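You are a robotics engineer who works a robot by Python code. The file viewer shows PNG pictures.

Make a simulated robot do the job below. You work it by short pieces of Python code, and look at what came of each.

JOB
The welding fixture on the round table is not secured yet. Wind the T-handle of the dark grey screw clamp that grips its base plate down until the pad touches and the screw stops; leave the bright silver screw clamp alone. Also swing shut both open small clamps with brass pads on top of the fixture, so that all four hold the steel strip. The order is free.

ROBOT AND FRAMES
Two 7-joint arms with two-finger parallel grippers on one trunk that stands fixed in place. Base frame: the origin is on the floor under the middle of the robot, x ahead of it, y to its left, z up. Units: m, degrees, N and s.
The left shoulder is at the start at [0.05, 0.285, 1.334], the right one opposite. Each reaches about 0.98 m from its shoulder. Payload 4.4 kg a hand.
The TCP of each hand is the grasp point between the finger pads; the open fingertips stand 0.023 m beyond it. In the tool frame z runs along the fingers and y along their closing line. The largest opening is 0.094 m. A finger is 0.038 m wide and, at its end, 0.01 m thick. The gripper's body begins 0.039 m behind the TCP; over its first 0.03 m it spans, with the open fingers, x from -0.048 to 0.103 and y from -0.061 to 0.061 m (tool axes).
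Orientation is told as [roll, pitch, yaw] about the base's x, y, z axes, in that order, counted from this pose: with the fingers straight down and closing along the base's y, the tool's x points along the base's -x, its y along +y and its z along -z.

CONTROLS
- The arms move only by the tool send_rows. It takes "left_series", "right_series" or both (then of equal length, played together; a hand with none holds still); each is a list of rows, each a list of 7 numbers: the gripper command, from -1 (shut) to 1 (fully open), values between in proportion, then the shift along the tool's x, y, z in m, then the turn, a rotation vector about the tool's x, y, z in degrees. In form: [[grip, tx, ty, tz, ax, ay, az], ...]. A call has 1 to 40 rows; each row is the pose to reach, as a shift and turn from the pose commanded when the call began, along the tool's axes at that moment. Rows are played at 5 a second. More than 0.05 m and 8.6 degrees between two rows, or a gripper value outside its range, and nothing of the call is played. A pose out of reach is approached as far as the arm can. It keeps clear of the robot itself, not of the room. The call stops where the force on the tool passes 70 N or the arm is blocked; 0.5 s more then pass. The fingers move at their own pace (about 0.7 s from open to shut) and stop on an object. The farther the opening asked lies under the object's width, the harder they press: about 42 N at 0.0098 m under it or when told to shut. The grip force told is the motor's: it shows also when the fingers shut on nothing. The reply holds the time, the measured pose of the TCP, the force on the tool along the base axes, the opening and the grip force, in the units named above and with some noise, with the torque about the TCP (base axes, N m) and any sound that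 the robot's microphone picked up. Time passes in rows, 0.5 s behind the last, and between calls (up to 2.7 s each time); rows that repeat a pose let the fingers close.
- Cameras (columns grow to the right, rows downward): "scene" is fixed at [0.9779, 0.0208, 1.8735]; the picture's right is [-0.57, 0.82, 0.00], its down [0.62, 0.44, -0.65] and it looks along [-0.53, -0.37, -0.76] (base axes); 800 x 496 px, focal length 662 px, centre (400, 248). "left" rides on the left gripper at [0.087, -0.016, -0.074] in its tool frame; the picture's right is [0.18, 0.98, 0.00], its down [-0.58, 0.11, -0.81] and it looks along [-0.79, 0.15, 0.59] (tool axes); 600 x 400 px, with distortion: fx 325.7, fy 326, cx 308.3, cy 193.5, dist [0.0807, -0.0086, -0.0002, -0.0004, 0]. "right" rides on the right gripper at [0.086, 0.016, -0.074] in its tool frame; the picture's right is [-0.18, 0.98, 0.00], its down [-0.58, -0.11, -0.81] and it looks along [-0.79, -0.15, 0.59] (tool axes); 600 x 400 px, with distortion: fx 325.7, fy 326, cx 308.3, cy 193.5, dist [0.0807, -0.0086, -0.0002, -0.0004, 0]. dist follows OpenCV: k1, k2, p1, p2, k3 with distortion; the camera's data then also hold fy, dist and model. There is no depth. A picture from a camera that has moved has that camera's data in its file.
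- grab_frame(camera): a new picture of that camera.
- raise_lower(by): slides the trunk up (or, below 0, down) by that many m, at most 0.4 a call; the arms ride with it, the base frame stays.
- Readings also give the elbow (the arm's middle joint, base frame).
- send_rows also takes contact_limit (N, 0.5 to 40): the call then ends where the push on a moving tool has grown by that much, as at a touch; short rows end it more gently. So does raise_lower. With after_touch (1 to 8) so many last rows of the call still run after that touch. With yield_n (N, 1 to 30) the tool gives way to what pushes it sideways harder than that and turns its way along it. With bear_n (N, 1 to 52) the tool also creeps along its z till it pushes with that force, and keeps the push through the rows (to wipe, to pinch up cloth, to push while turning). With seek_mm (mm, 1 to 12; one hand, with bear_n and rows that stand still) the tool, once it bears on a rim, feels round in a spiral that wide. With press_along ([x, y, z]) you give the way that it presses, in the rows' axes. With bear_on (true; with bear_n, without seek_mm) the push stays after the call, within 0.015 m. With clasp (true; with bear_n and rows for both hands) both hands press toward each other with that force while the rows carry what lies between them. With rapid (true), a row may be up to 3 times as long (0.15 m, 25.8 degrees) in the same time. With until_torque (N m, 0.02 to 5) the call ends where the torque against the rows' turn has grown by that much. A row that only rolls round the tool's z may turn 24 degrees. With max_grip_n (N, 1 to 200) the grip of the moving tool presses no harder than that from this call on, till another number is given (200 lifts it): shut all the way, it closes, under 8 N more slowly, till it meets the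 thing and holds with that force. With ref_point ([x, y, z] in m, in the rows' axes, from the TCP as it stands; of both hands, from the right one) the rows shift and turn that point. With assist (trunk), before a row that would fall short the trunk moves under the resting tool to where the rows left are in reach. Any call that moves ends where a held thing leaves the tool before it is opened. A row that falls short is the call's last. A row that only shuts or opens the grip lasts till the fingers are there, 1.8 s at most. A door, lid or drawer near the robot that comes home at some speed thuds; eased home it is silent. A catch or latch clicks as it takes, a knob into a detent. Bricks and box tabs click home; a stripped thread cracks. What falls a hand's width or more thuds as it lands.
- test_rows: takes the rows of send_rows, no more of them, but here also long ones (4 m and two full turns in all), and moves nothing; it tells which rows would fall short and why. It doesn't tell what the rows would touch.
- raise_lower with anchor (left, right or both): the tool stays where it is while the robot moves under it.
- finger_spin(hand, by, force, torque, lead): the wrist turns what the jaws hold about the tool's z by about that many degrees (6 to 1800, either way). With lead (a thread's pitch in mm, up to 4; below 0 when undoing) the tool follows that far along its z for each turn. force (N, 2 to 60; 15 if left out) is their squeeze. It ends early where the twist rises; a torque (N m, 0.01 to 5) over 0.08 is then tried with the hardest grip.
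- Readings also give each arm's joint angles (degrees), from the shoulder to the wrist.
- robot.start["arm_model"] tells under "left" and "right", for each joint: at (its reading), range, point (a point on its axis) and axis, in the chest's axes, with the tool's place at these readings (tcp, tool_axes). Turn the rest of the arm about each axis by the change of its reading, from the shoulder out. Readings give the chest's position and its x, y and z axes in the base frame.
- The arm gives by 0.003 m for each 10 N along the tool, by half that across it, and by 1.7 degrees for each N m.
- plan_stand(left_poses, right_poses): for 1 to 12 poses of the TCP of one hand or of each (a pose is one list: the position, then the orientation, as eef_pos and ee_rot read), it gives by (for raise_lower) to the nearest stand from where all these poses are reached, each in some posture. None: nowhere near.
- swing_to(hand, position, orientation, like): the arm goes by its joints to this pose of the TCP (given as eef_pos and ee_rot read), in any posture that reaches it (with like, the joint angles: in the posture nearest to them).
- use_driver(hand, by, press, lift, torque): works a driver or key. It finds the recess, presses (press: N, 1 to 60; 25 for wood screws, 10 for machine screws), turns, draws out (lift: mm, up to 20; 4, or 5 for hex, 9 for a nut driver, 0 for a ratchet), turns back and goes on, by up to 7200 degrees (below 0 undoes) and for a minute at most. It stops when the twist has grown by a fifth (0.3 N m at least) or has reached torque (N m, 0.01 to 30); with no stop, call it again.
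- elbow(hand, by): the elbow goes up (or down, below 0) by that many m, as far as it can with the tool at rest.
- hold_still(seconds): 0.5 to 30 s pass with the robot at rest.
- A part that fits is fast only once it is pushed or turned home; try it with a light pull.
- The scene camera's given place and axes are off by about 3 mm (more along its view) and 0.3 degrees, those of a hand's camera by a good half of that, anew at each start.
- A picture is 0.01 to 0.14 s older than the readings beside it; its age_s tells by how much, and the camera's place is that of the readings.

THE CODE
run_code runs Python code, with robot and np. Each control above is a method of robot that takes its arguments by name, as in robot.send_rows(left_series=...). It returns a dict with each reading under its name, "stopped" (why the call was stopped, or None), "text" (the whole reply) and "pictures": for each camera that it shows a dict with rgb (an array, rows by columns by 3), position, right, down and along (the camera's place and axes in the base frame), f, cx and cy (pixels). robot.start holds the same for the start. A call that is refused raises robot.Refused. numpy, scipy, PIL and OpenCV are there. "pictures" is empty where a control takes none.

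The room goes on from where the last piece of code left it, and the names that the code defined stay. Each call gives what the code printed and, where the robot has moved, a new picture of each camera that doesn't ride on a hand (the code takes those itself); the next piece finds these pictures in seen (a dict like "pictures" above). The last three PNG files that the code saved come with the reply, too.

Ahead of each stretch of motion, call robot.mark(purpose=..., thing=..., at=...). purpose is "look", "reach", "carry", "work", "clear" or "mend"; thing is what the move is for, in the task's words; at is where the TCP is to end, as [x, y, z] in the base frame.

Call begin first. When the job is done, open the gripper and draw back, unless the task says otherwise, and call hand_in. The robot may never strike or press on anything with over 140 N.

Request:
begin()

```text
The code runs in /workdir/runs/start0.
t: 0.0
left_eef_pos: [0.6031, -0.0225, 1.4061]
left_ee_rot: [0.1, 0.0, -0.1]
left_contact_force: [0.3, -0.3, -0.5]
left_ft_torque: [-0.01, 0.03, 0.0]
left_finger_gap: 0.0939
left_grasp_force: 0.1
left_joint angles: [106.1, 8.7, -79.7, 74.9, -77.5, 106.1, -110.6]
left_elbow: [0.4504, 0.3296, 1.4539]
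right_eef_pos: [0.5693, -0.451, 1.4819]
right_ee_rot: [0.0, -0.2, 0.0]
right_contact_force: [0.4, -0.2, -1.1]
right_ft_torque: [-0.02, -0.02, -0.01]
right_finger_gap: 0.0942
right_grasp_force: 0.1
right_joint angles: [-23.9, 135.0, 33.4, 86.1, 130.2, -93.5, 20.0]
right_elbow: [0.191, -0.5744, 1.6066]
trunk travel left (down, up): [-0.413, 0.15]
chest position: [0.0001, -0.0009, 1.3344]
chest axes: [[1.0, 0.0, 0.0], [0.0, 1.0, 0.0], [0.0, 0.0, 1.0]]
at 0 s; pictures: scene
```

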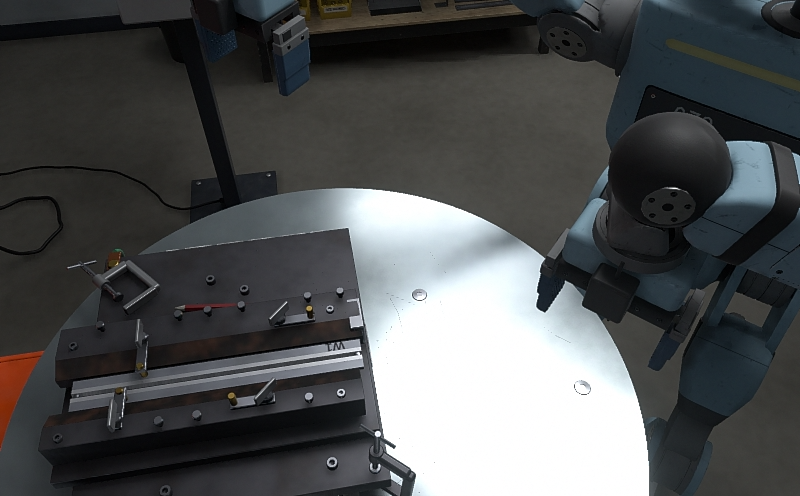

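```python
from PIL import Image
import cv2, json
print(robot.start.keys())
print(robot.start['arm_model'])
P={}
for c in ['scene','left','right']:
    r=robot.grab_frame(camera=c)
    p=r['pictures'][c]; P[c]=p
    print({k:v for k,v in p.items() if k!='rgb'})
    im=Image.fromarray(p['rgb'])
    im.resize((im.width*2,im.height*2),Image.LANCZOS).save(f'{c}.png')
```

```text
dict_keys(['stopped', 'text', 't', 'left_eef_pos', 'left_ee_rot', 'left_contact_force', 'left_ft_torque', 'left_finger_gap', 'left_grasp_force', 'left_joint angles', 'left_elbow', 'right_eef_pos', 'right_ee_rot', 'right_contact_force', 'right_ft_torque', 'right_finger_gap', 'right_grasp_force', 'right_joint angles', 'right_elbow', 'trunk travel left (down, up)', 'chest position', 'chest axes', 'pictures', 'arm_model'])
{'left': {'at': [106.06, 8.75, -79.7, 74.95, -77.46, 106.06, -110.58], 'range': [[-66.0, 170.0], [-23.0, 147.0], [-147.0, 147.0], [2.0, 144.0], [-164.0, 164.0], [-115.0, 115.0], [-172.0, 172.0]], 'point': [[0.05, 0.2094, 0.0], [0.05, 0.285, 0.0], [0.1697, 0.3042, 0.0345], [0.4508, 0.3294, 0.1191], [0.5119, 0.2223, 0.1588], [0.6038, -0.0224, 0.2341], [0.6038, -0.0224, 0.1791]], 'axis': [[0.0, -1.0, 0.0], [-0.2767, 0.0, 0.9609], [-0.9498, -0.1521, -0.2735], [0.2984, -0.1767, -0.938], [-0.3378, 0.8996, -0.2769], [0.9362, 0.3515, 0.0001], [-0.0002, 0.0001, 1.0]], 'slides': [False, False, False, False, False, False, False], 'tcp': [0.6038, -0.0225, 0.0721], 'tool_axes': [[-1.0, -0.0001, -0.0002], [-0.0001, 1.0, -0.0001], [0.0002, -0.0001, -1.0]]}, 'right': {'at': [-23.91, 135.02, 33.42, 86.1, 130.16, -93.51, 19.99], 'range': [[-66.0, 170.0], [-23.0, 147.0], [-147.0, 147.0], [2.0, 144.0], [-164.0, 164.0], [-115.0, 115.0], [-172.0, 172.0]], 'point': [[0.05, -0.2094, 0.0], [0.05, -0.285, 0.0],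 [0.0861, -0.3741, 0.0815], [0.1888, -0.5741, 0.2719], [0.3134, -0.5451, 0.2927], [0.5686, -0.4525, 0.3094], [0.5686, -0.4525, 0.2544]], 'axis': [[0.0, -1.0, 0.0], [-0.9142, 0.0, 0.4054], [0.2867, -0.7069, 0.6466], [-0.2643, 0.5904, 0.7626], [0.9382, 0.3406, 0.0615], [0.3412, -0.94, 0.0004], [0.0004, -0.0002, -1.0]], 'slides': [False, False, False, False, False, False, False], 'tcp': [0.5687, -0.4526, 0.1474], 'tool_axes': [[-1.0, 0.0006, -0.0004], [0.0006, 1.0, -0.0002], [0.0004, -0.0002, -1.0]]}}
{'position': array([0.9779, 0.0208, 1.8735]), 'right': array([-0.5733,  0.8194,  0.    ]), 'down': array([ 0.6236,  0.4363, -0.6487]), 'along': array([-0.5315, -0.3719, -0.761 ]), 'f': 661.8, 'cx': 400.0, 'cy': 248.0, 'age_s': 0.102}
{'position': array([ 0.5164, -0.0385,  1.4816]), 'right': array([-0.1846,  0.9828, -0.0019]), 'down': array([0.5804, 0.1106, 0.8068]), 'along': array([ 0.7931,  0.1478, -0.5908]), 'f': 325.7, 'cx': 308.3, 'cy': 193.5, 'fy': 326.0, 'dist': array([ 0.0807, -0.0086, -0.0002, -0.0004,  0.    ]), 'model': 'radial', 'age_s': 0.101}
{'position': array([ 0.4821, -0.4371,  1.5566]), 'right': array([ 1.839e-01,  9.830e-01, -2.000e-04]), 'down': array([ 0.5811, -0.1086,  0.8066]), 'along': array([ 0.7928, -0.1485, -0.5912]), 'f': 325.7, 'cx': 308.3, 'cy': 193.5, 'fy': 326.0, 'dist': array([ 0.0807, -0.0086, -0.0002, -0.0004,  0.    ]), 'model': 'radial', 'age_s': 0.099}
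at 0 s; pictures: scene.png, left.png, right.png
```

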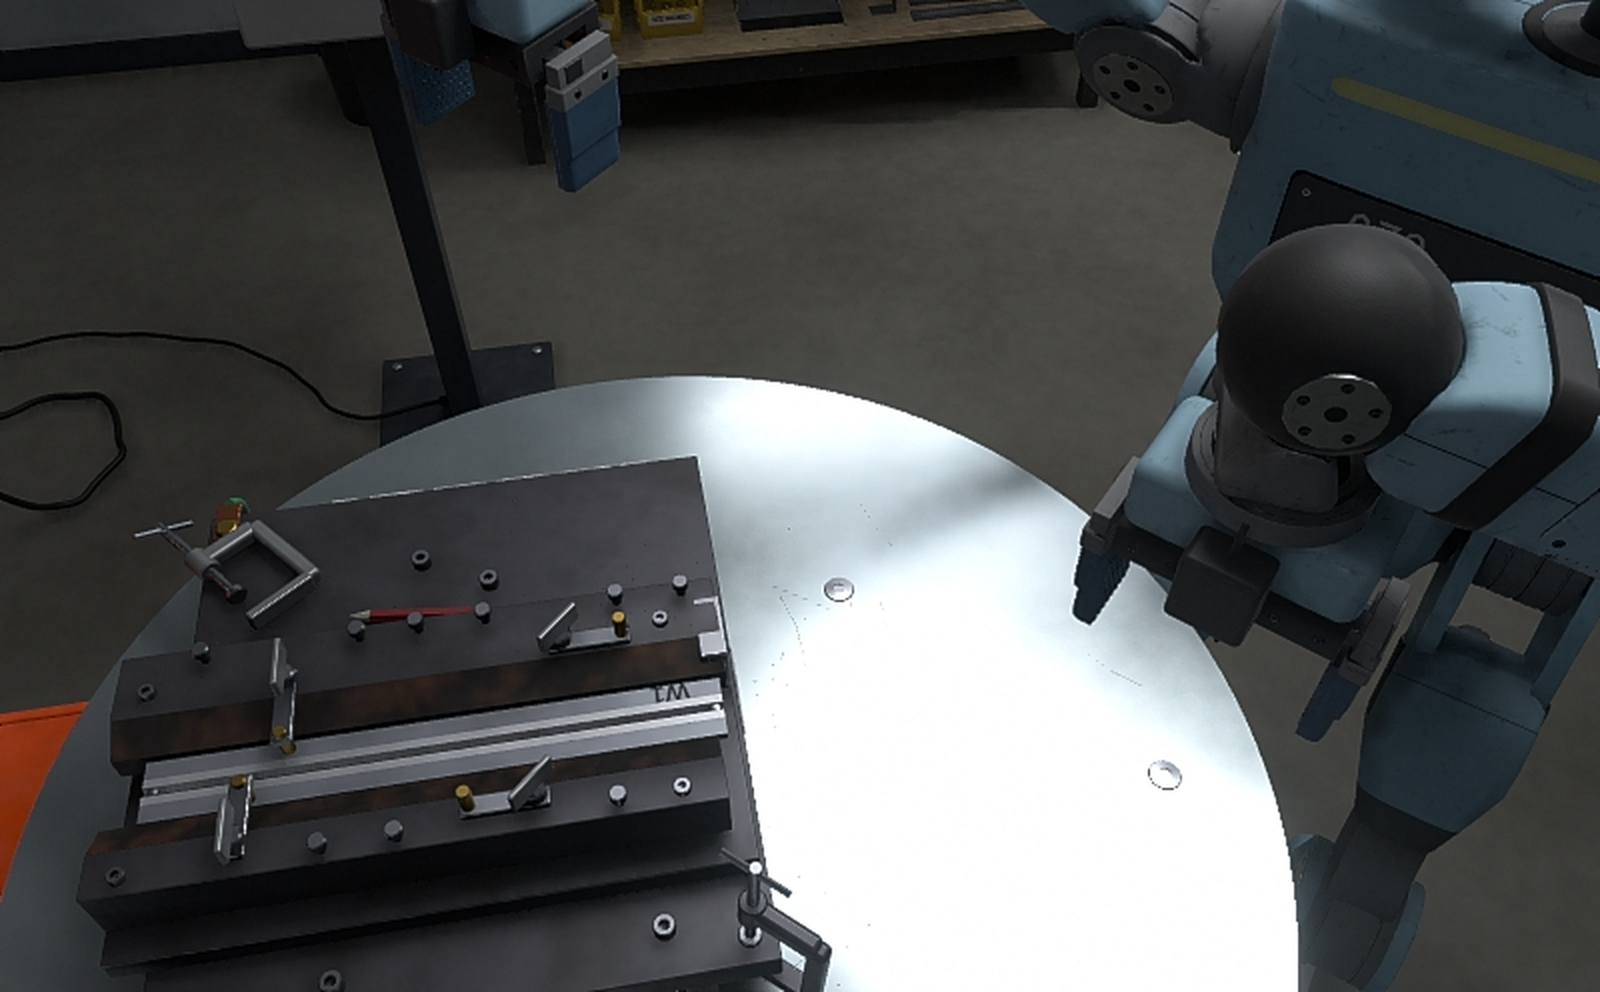

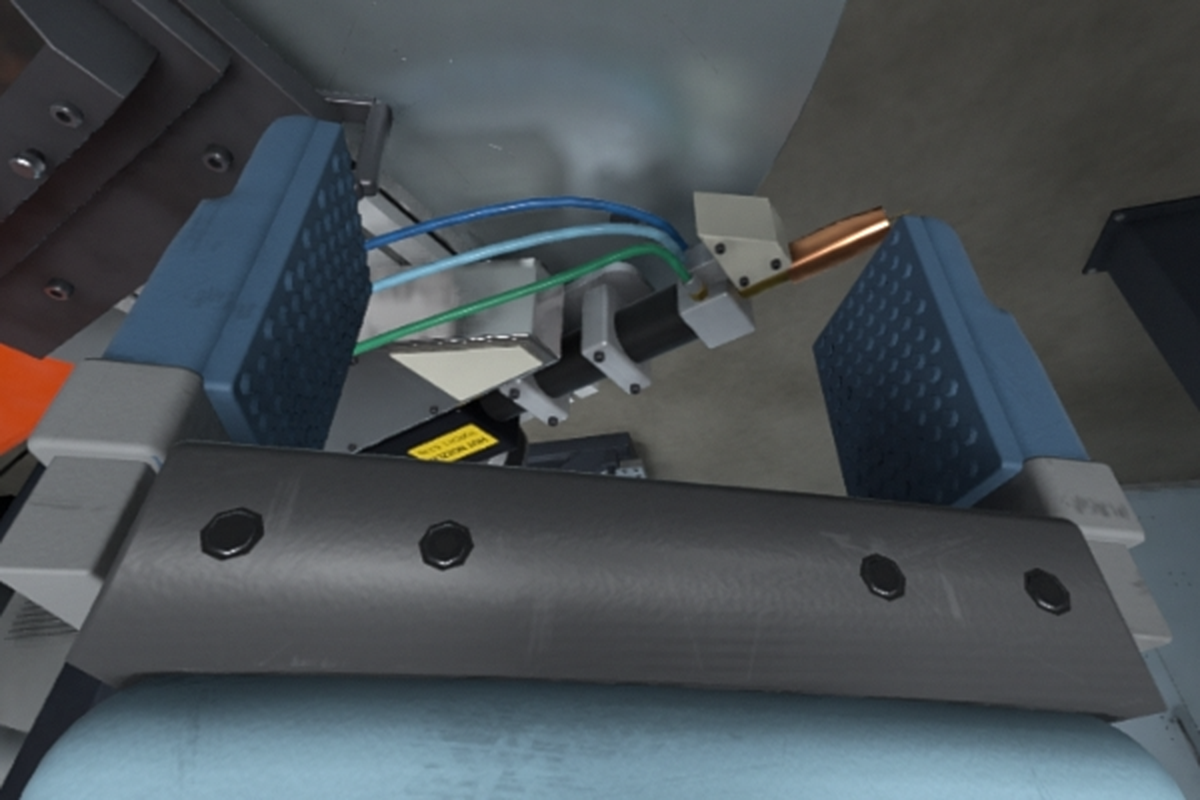

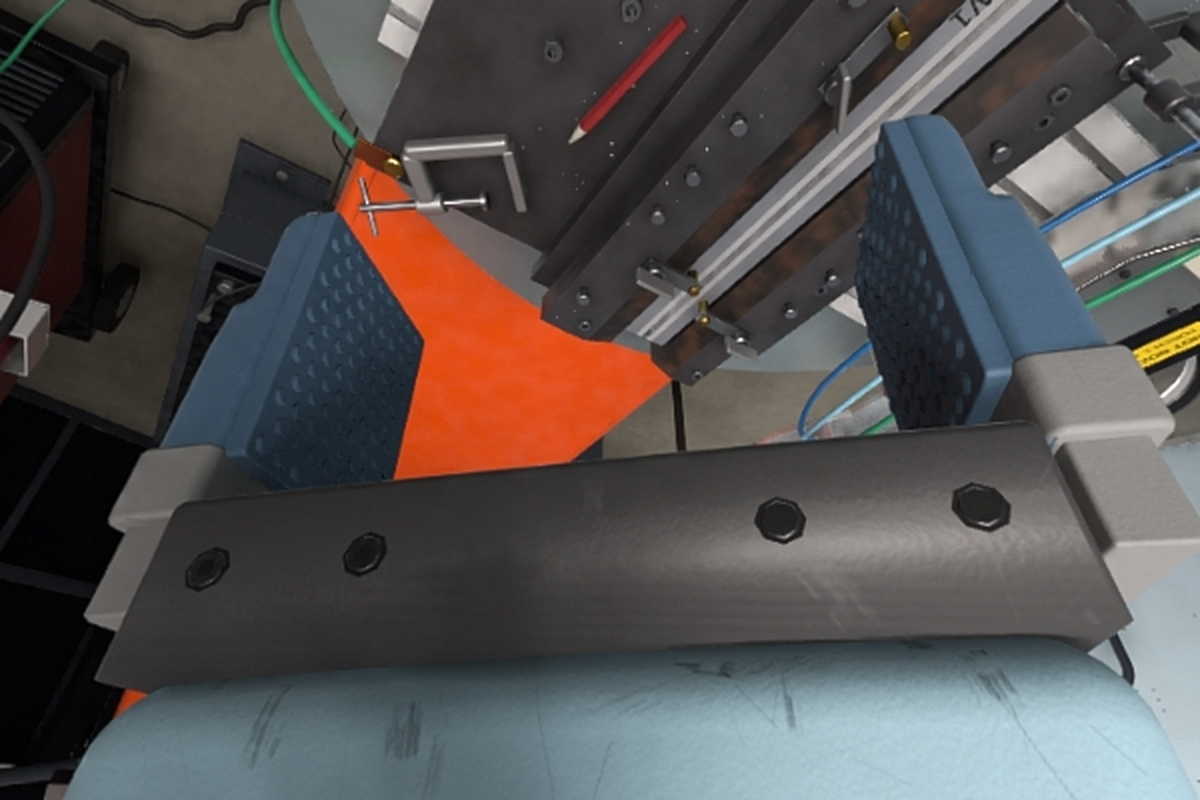

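```python
def avg(c,n=8):
    L=[robot.grab_frame(camera=c)['pictures'][c] for i in range(n)]
    p=dict(L[0]); p['rgb']=np.mean([l['rgb'].astype(float) for l in L],0).round().astype(np.uint8)
    for k in ['position','right','down','along']:
        p[k]=np.mean([l[k] for l in L],0)
    return p
from PIL import ImageDraw
def crop(p,box,name,s=6,gamma=1.0,grid=10,pts=None):
    x0,y0,x1,y1=box
    a=p['rgb'][y0:y1,x0:x1].astype(float)/255
    a=(a**gamma*255).astype(np.uint8)
    im=Image.fromarray(a).resize(((x1-x0)*s,(y1-y0)*s),Image.BICUBIC)
    d=ImageDraw.Draw(im)
    if grid:
        for x in range((x0//grid+1)*grid,x1,grid):
            X=(x-x0+.5)*s; d.line([X,0,X,8],fill=(255,255,0)); d.text((X-8,9),str(x),fill=(255,255,0))
        for y in range((y0//grid+1)*grid,y1,grid):
            Y=(y-y0+.5)*s; d.line([0,Y,8,Y],fill=(255,255,0)); d.text((10,Y-5),str(y),fill=(255,255,0))
    if pts is not None:
        for (x,y) in pts:
            X=(x-x0+.5)*s;Y=(y-y0+.5)*s
            d.ellipse([X-3,Y-3,X+3,Y+3],outline=(255,0,0))
    im.save(name)
def K(p): return np.array([[p['f'],0,p['cx']],[0,p.get('fy',p['f']),p['cy']],[0,0,1]])
def ray(p,uv):
    if 'dist' in p:
        x,y=cv2.undistortPoints(np.array([[uv]],float),K(p),np.array(p['dist'],float))[0,0]
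    else: x=(uv[0]-p['cx'])/p['f']; y=(uv[1]-p['cy'])/p['f']
    d=x*np.array(p['right'])+y*np.array(p['down'])+np.array(p['along'])
    return np.array(p['position']),d/np.linalg.norm(d)
def proj(p,X):
    X=np.atleast_2d(X)-p['position']
    c=np.stack([X@p['right'],X@p['down'],X@p['along']],1)
    uv,_=cv2.projectPoints(c,np.zeros(3),np.zeros(3),K(p),np.array(p.get('dist',np.zeros(5)),float))
    return uv[:,0]
def tri(*obs):
    A=np.zeros((3,3));b=np.zeros(3);R=[]
    for p,uv in obs:
        o,d=ray(p,uv);M=np.eye(3)-np.outer(d,d);A+=M;b+=M@o;R.append((o,M))
    X=np.linalg.solve(A,b)
    return X.round(4),[round(float(np.linalg.norm(M@(X-o))),4) for o,M in R]
def onz(p,uv,z):
    o,d=ray(p,uv);return (o+d*(z-o[2])/d[2]).round(4)
S0=avg('scene');L0=avg('left');R0=avg('right')
crop(S0,(200,270,380,430),'a.png',7,0.7)
crop(R0,(380,0,600,120),'b.png',7,0.7)
crop(S0,(310,400,440,496),'c.png',10,0.7)
```

```text
at 0 s; pictures: a.png, b.png, c.png
```

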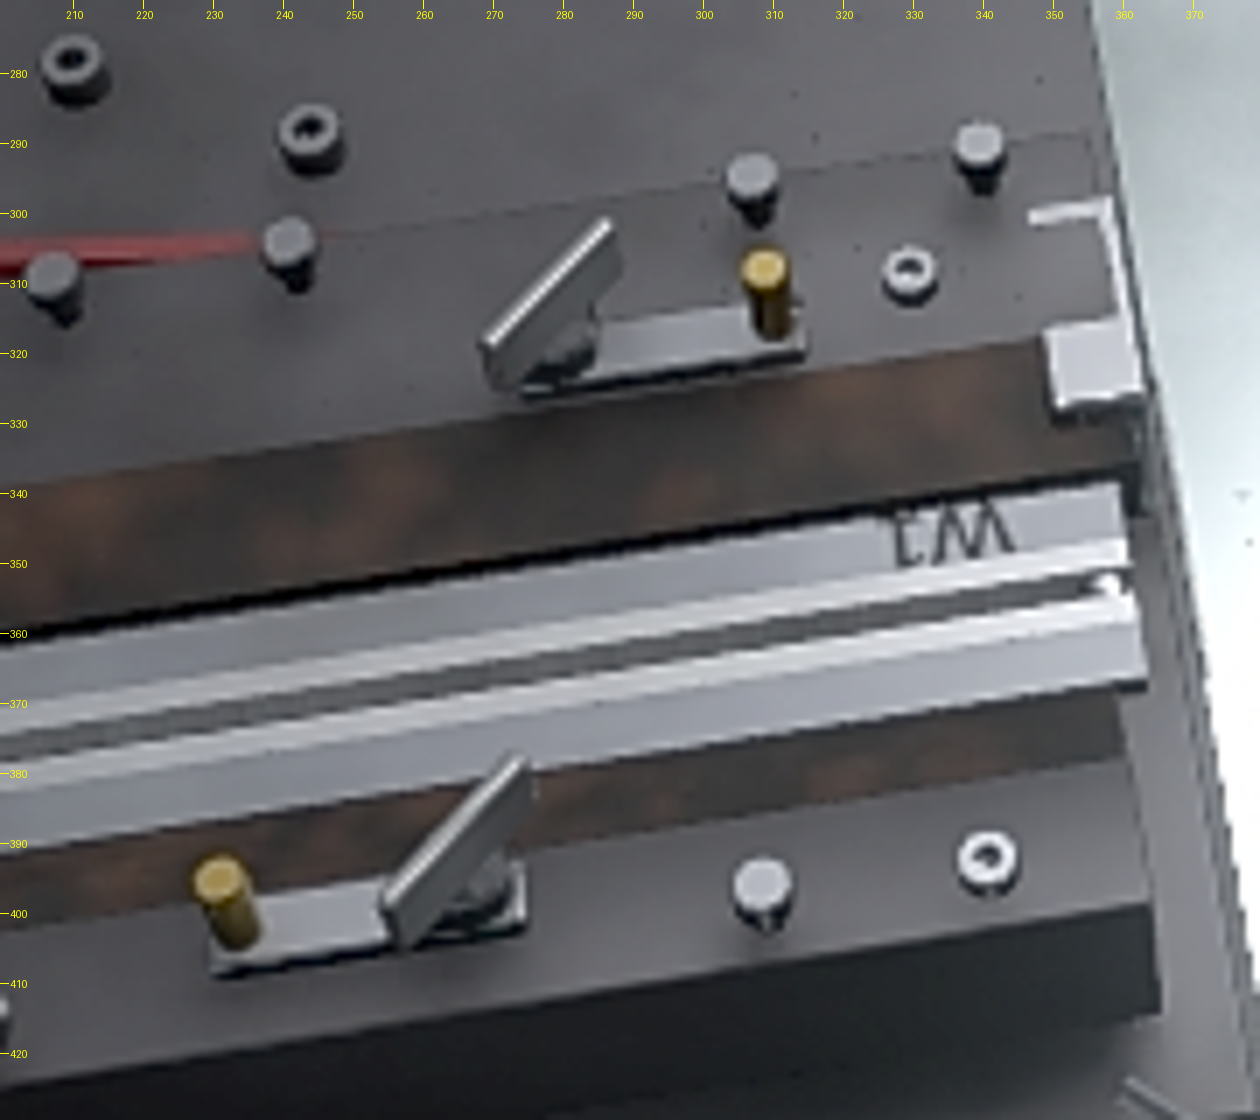

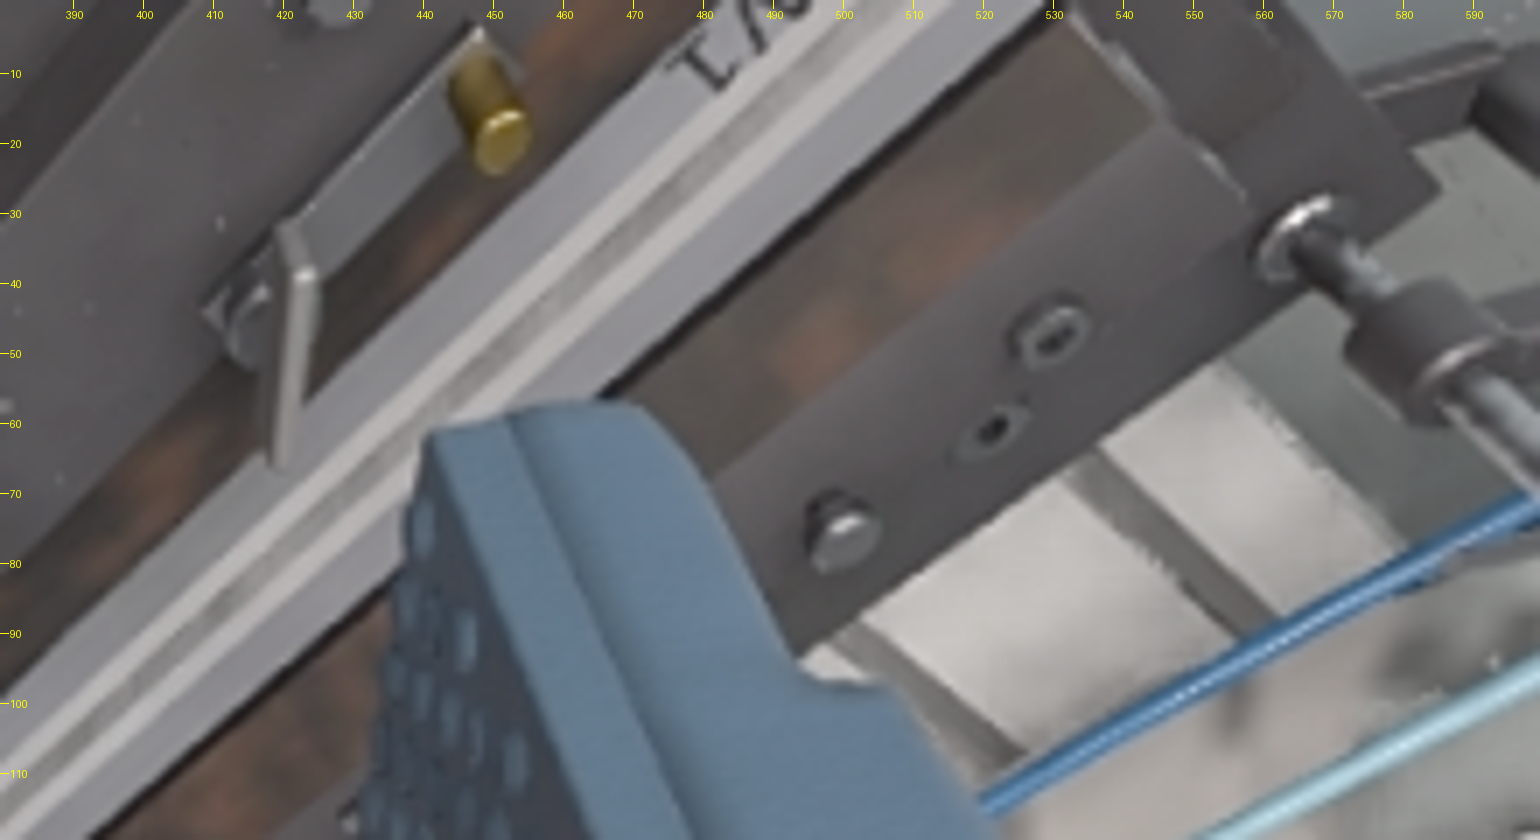

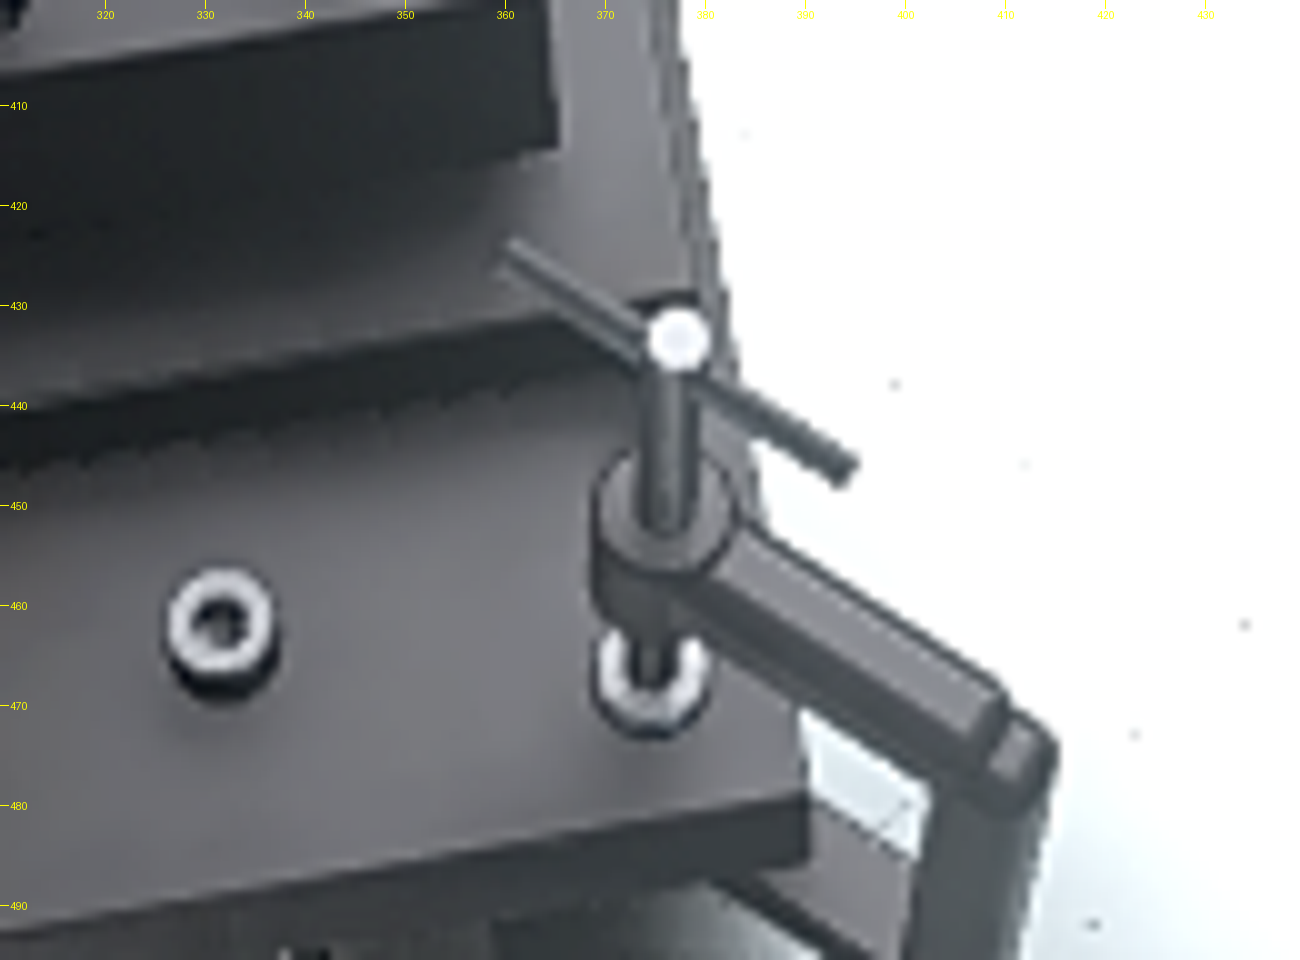

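```python
crop(S0,(40,300,190,450),'a.png',8,0.7)
crop(R0,(260,80,440,200),'b.png',8,0.7)
crop(L0,(0,0,220,180),'c.png',6,0.7)
print('brass A top',tri((S0,(308.7,307.8)),(R0,(451,19.8))))
print('wing A end1',tri((S0,(286,301.5)),(R0,(422.8,38.5))))
print('wing A end2',tri((S0,(269,319)),(R0,(419,65.5))))
print('bolt',tri((S0,(308.3,395.7)),(R0,(499.8,76.3))))
print('socket',tri((S0,(340.5,391.8)),(R0,(530.5,48))))
print('socket base',tri((S0,(331.5,461.5)),(R0,(521,61))))
print('pad',tri((S0,(374.5,466.5)),(R0,(566,33.5))))
print('boss top',tri((S0,(376,450.5)),(R0,(588,53.5))))
```

```text
brass A top (array([ 0.6672, -0.3307,  1.2289]), [0.0013, 0.0013])
wing A end1 (array([ 0.6777, -0.3562,  1.2334]), [0.0012, 0.0012])
wing A end2 (array([ 0.7077, -0.3566,  1.2325]), [0.0015, 0.0015])
bolt (array([ 0.752 , -0.2615,  1.2171]), [0.0013, 0.0013])
socket (array([ 0.7261, -0.2374,  1.212 ]), [0.0013, 0.0013])
socket base (array([ 0.7795, -0.2126,  1.1599]), [0.0013, 0.0013])
pad (array([ 0.7555, -0.1712,  1.1557]), [0.0014, 0.0014])
boss top (array([ 0.7547, -0.1681,  1.2012]), [0.0014, 0.0014])
at 0 s; pictures: a.png, b.png, c.png
```

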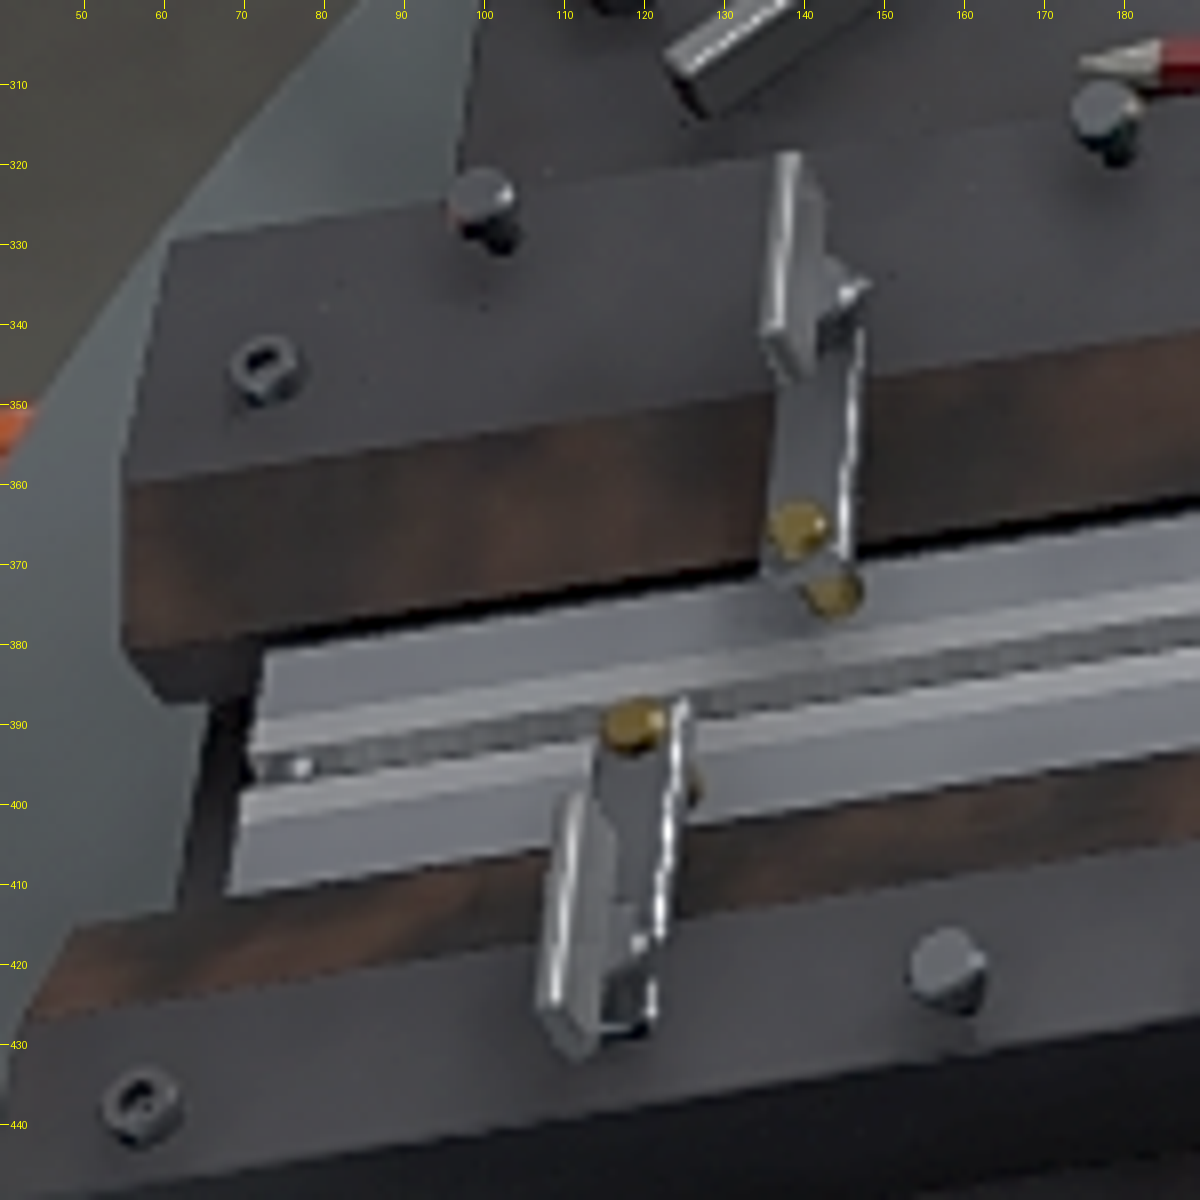

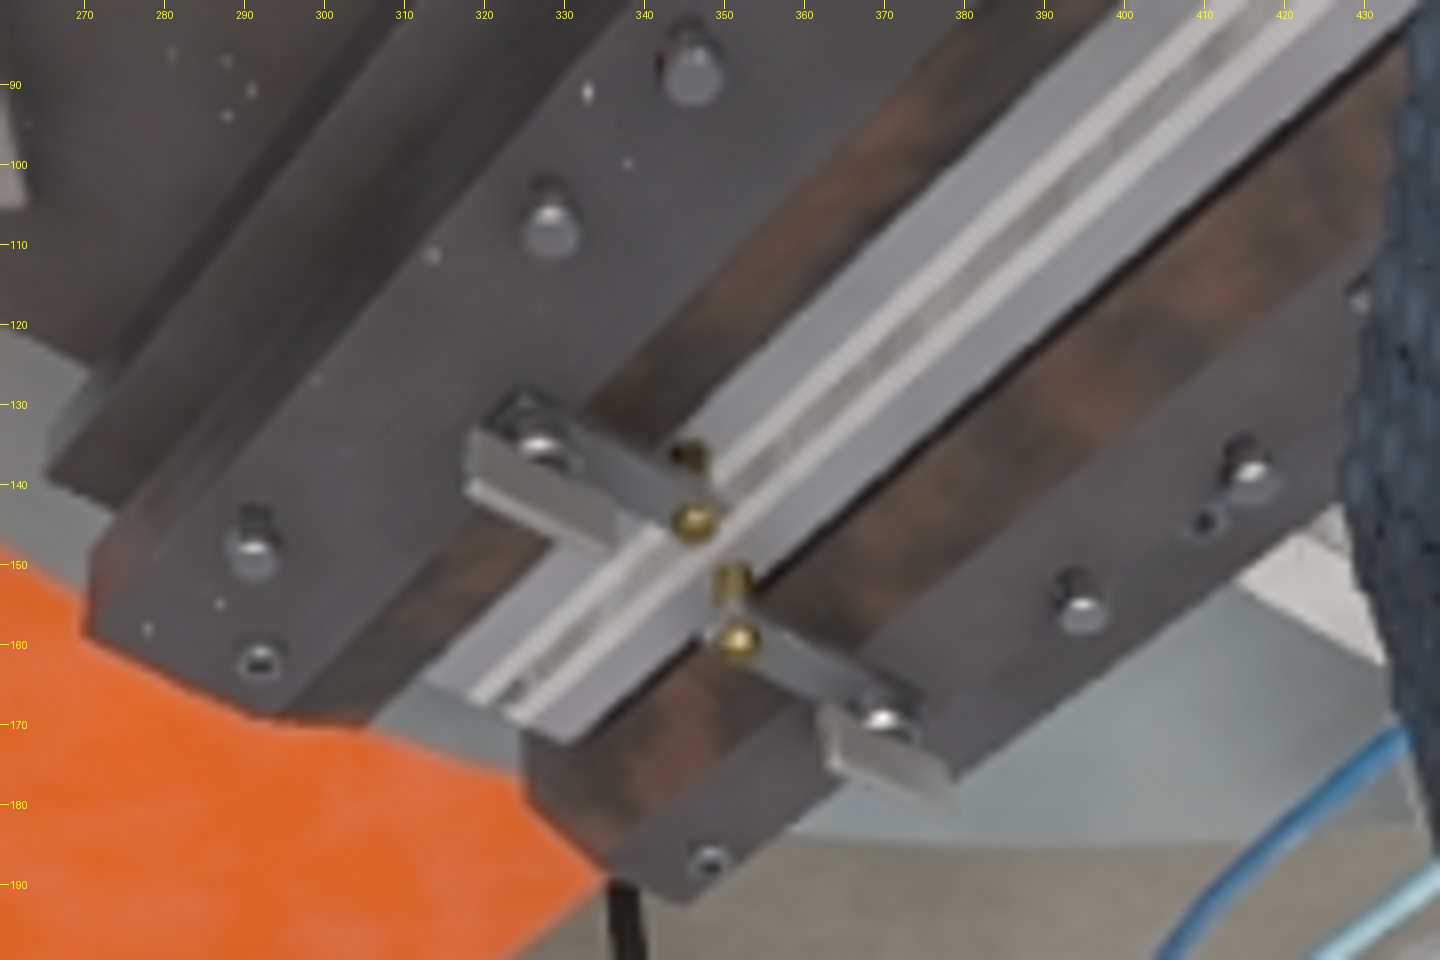

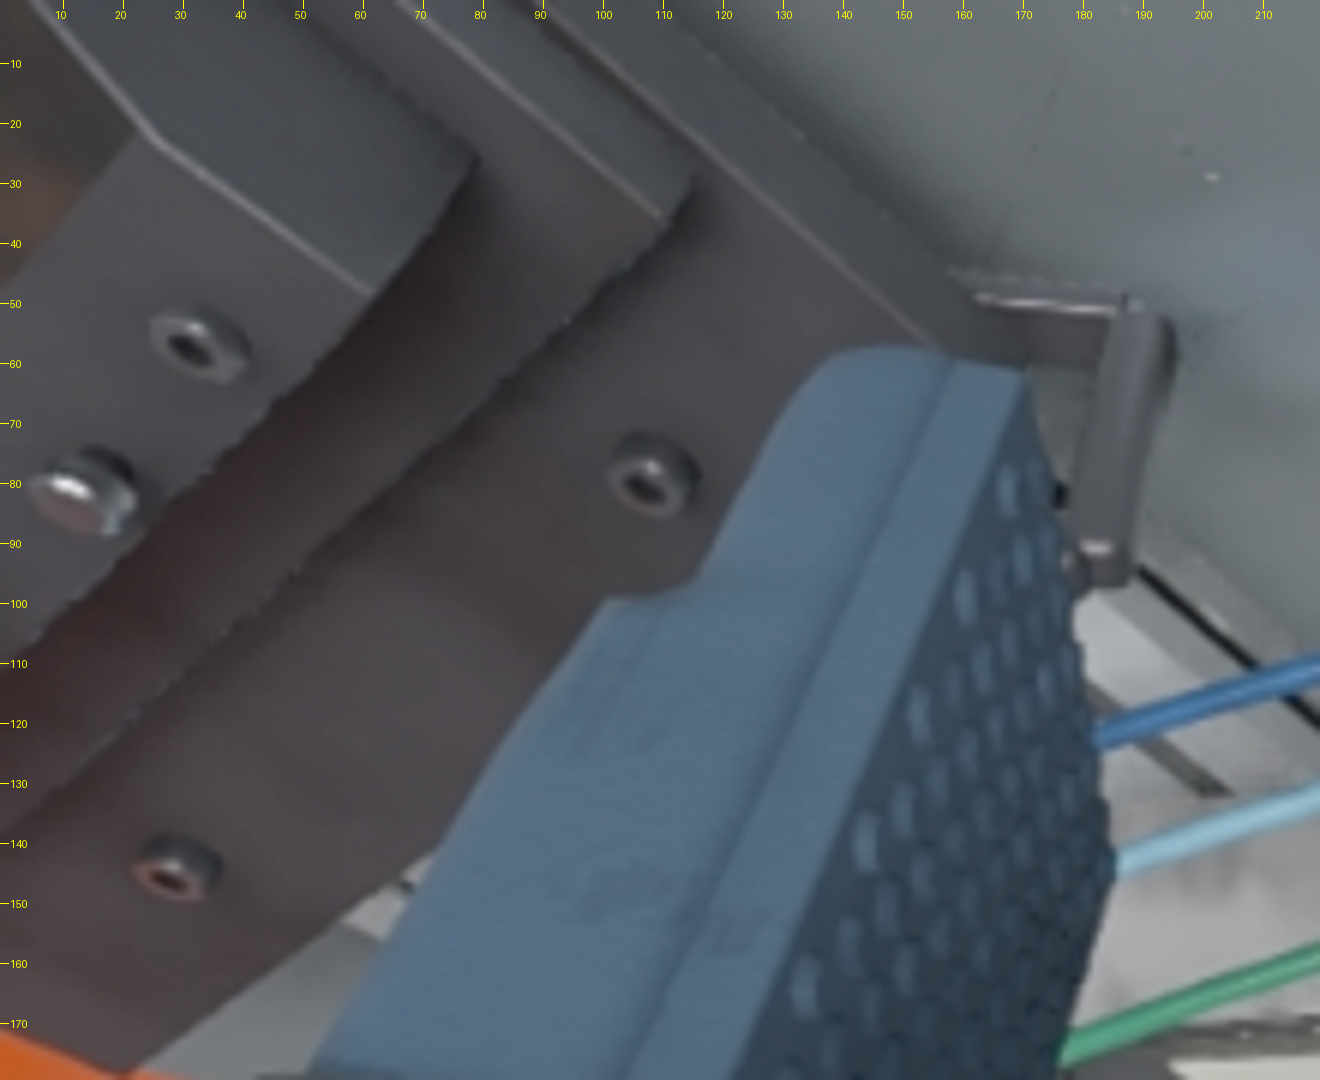

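```python
print('wing C',tri((S0,(138,319)),(R0,(318,140.3))),tri((S0,(135.8,340.8)),(R0,(336,148.5))))
print('wing D',tri((S0,(111.5,399.5)),(R0,(363.3,174.8))),tri((S0,(108,425)),(R0,(378,180.5))))
print('brass C',tri((S0,(139,365)),(R0,(346.3,145))),'D',tri((S0,(118.5,389.6)),(R0,(351.8,159.8))))
for n,uv,z in [('wB1',(273.5,378.3),1.233),('wB2',(255,398.5),1.233),('brB',(231,395.2),1.229)]:
    print(n,onz(S0,uv,z))
for z in [1.22,1.23,1.24,1.25]:
    print(z,onz(S0,(377.2,433.3),z),onz(S0,(360,425),z-.004),onz(S0,(394.5,446.7),z-.004))
print('bolt',tri((S0,(308.3,395.7)),(R0,(499.8,76.3)),(L0,(12,84))))
print('socket',tri((S0,(340.5,391.8)),(R0,(530.5,48)),(L0,(31.5,57.5))))
print('socket base',tri((S0,(331.5,461.5)),(R0,(521,61)),(L0,(107,80))))
crop(L0,(160,80,460,260),'a.png',5,0.8,20)
crop(R0,(360,0,600,240),'b.png',5,0.8,20)
# top-down map
def topdown(p,z,xr=(0.55,0.95),yr=(-0.6,-0.05),res=0.0004):
    xs=np.arange(xr[1],xr[0],-res);ys=np.arange(yr[1],yr[0],-res)
    X,Y=np.meshgrid(xs,ys,indexing='ij')
    uv=proj(p,np.stack([X.ravel(),Y.ravel(),np.full(X.size,z)],1)).reshape(*X.shape,2).astype(np.float32)
    return cv2.remap(p['rgb'],uv[...,0],uv[...,1],cv2.INTER_CUBIC)
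Image.fromarray(topdown(S0,1.21)).save('c.png')
```

```text
wing C (array([ 0.7952, -0.4812,  1.2337]), [0.0015, 0.0015]) (array([ 0.8165, -0.4594,  1.2334]), [0.0009, 0.0009])
wing D (array([ 0.8808, -0.4239,  1.2336]), [0.0018, 0.0018]) (array([ 0.9015, -0.4027,  1.2329]), [0.0006, 0.0006])
brass C (array([ 0.8314, -0.445 ,  1.2147]), [0.0009, 0.0009]) D (array([ 0.8653, -0.4395,  1.2146]), [0.001, 0.001])
wB1 [ 0.7623 -0.2982  1.233 ]
wB2 [ 0.7917 -0.298   1.233 ]
brB [ 0.8025 -0.3238  1.229 ]
1.22 [ 0.7442 -0.1719  1.22  ] [ 0.7457 -0.1936  1.216 ] [ 0.7443 -0.1496  1.216 ]
1.23 [ 0.7477 -0.169   1.23  ] [ 0.7492 -0.1903  1.226 ] [ 0.7479 -0.147   1.226 ]
1.24 [ 0.7513 -0.166   1.24  ] [ 0.7527 -0.1871  1.236 ] [ 0.7514 -0.1444  1.236 ]
1.25 [ 0.7549 -0.1631  1.25  ] [ 0.7563 -0.1838  1.246 ] [ 0.755  -0.1418  1.246 ]
bolt (array([ 0.7522, -0.262 ,  1.2196]), [0.0025, 0.0016, 0.0023])
socket (array([ 0.7259, -0.2383,  1.2137]), [0.0023, 0.0009, 0.0018])
socket base (array([ 0.7792, -0.2135,  1.1614]), [0.0023, 0.0008, 0.0016])
at 0 s; pictures: a.png, b.png, c.png
```

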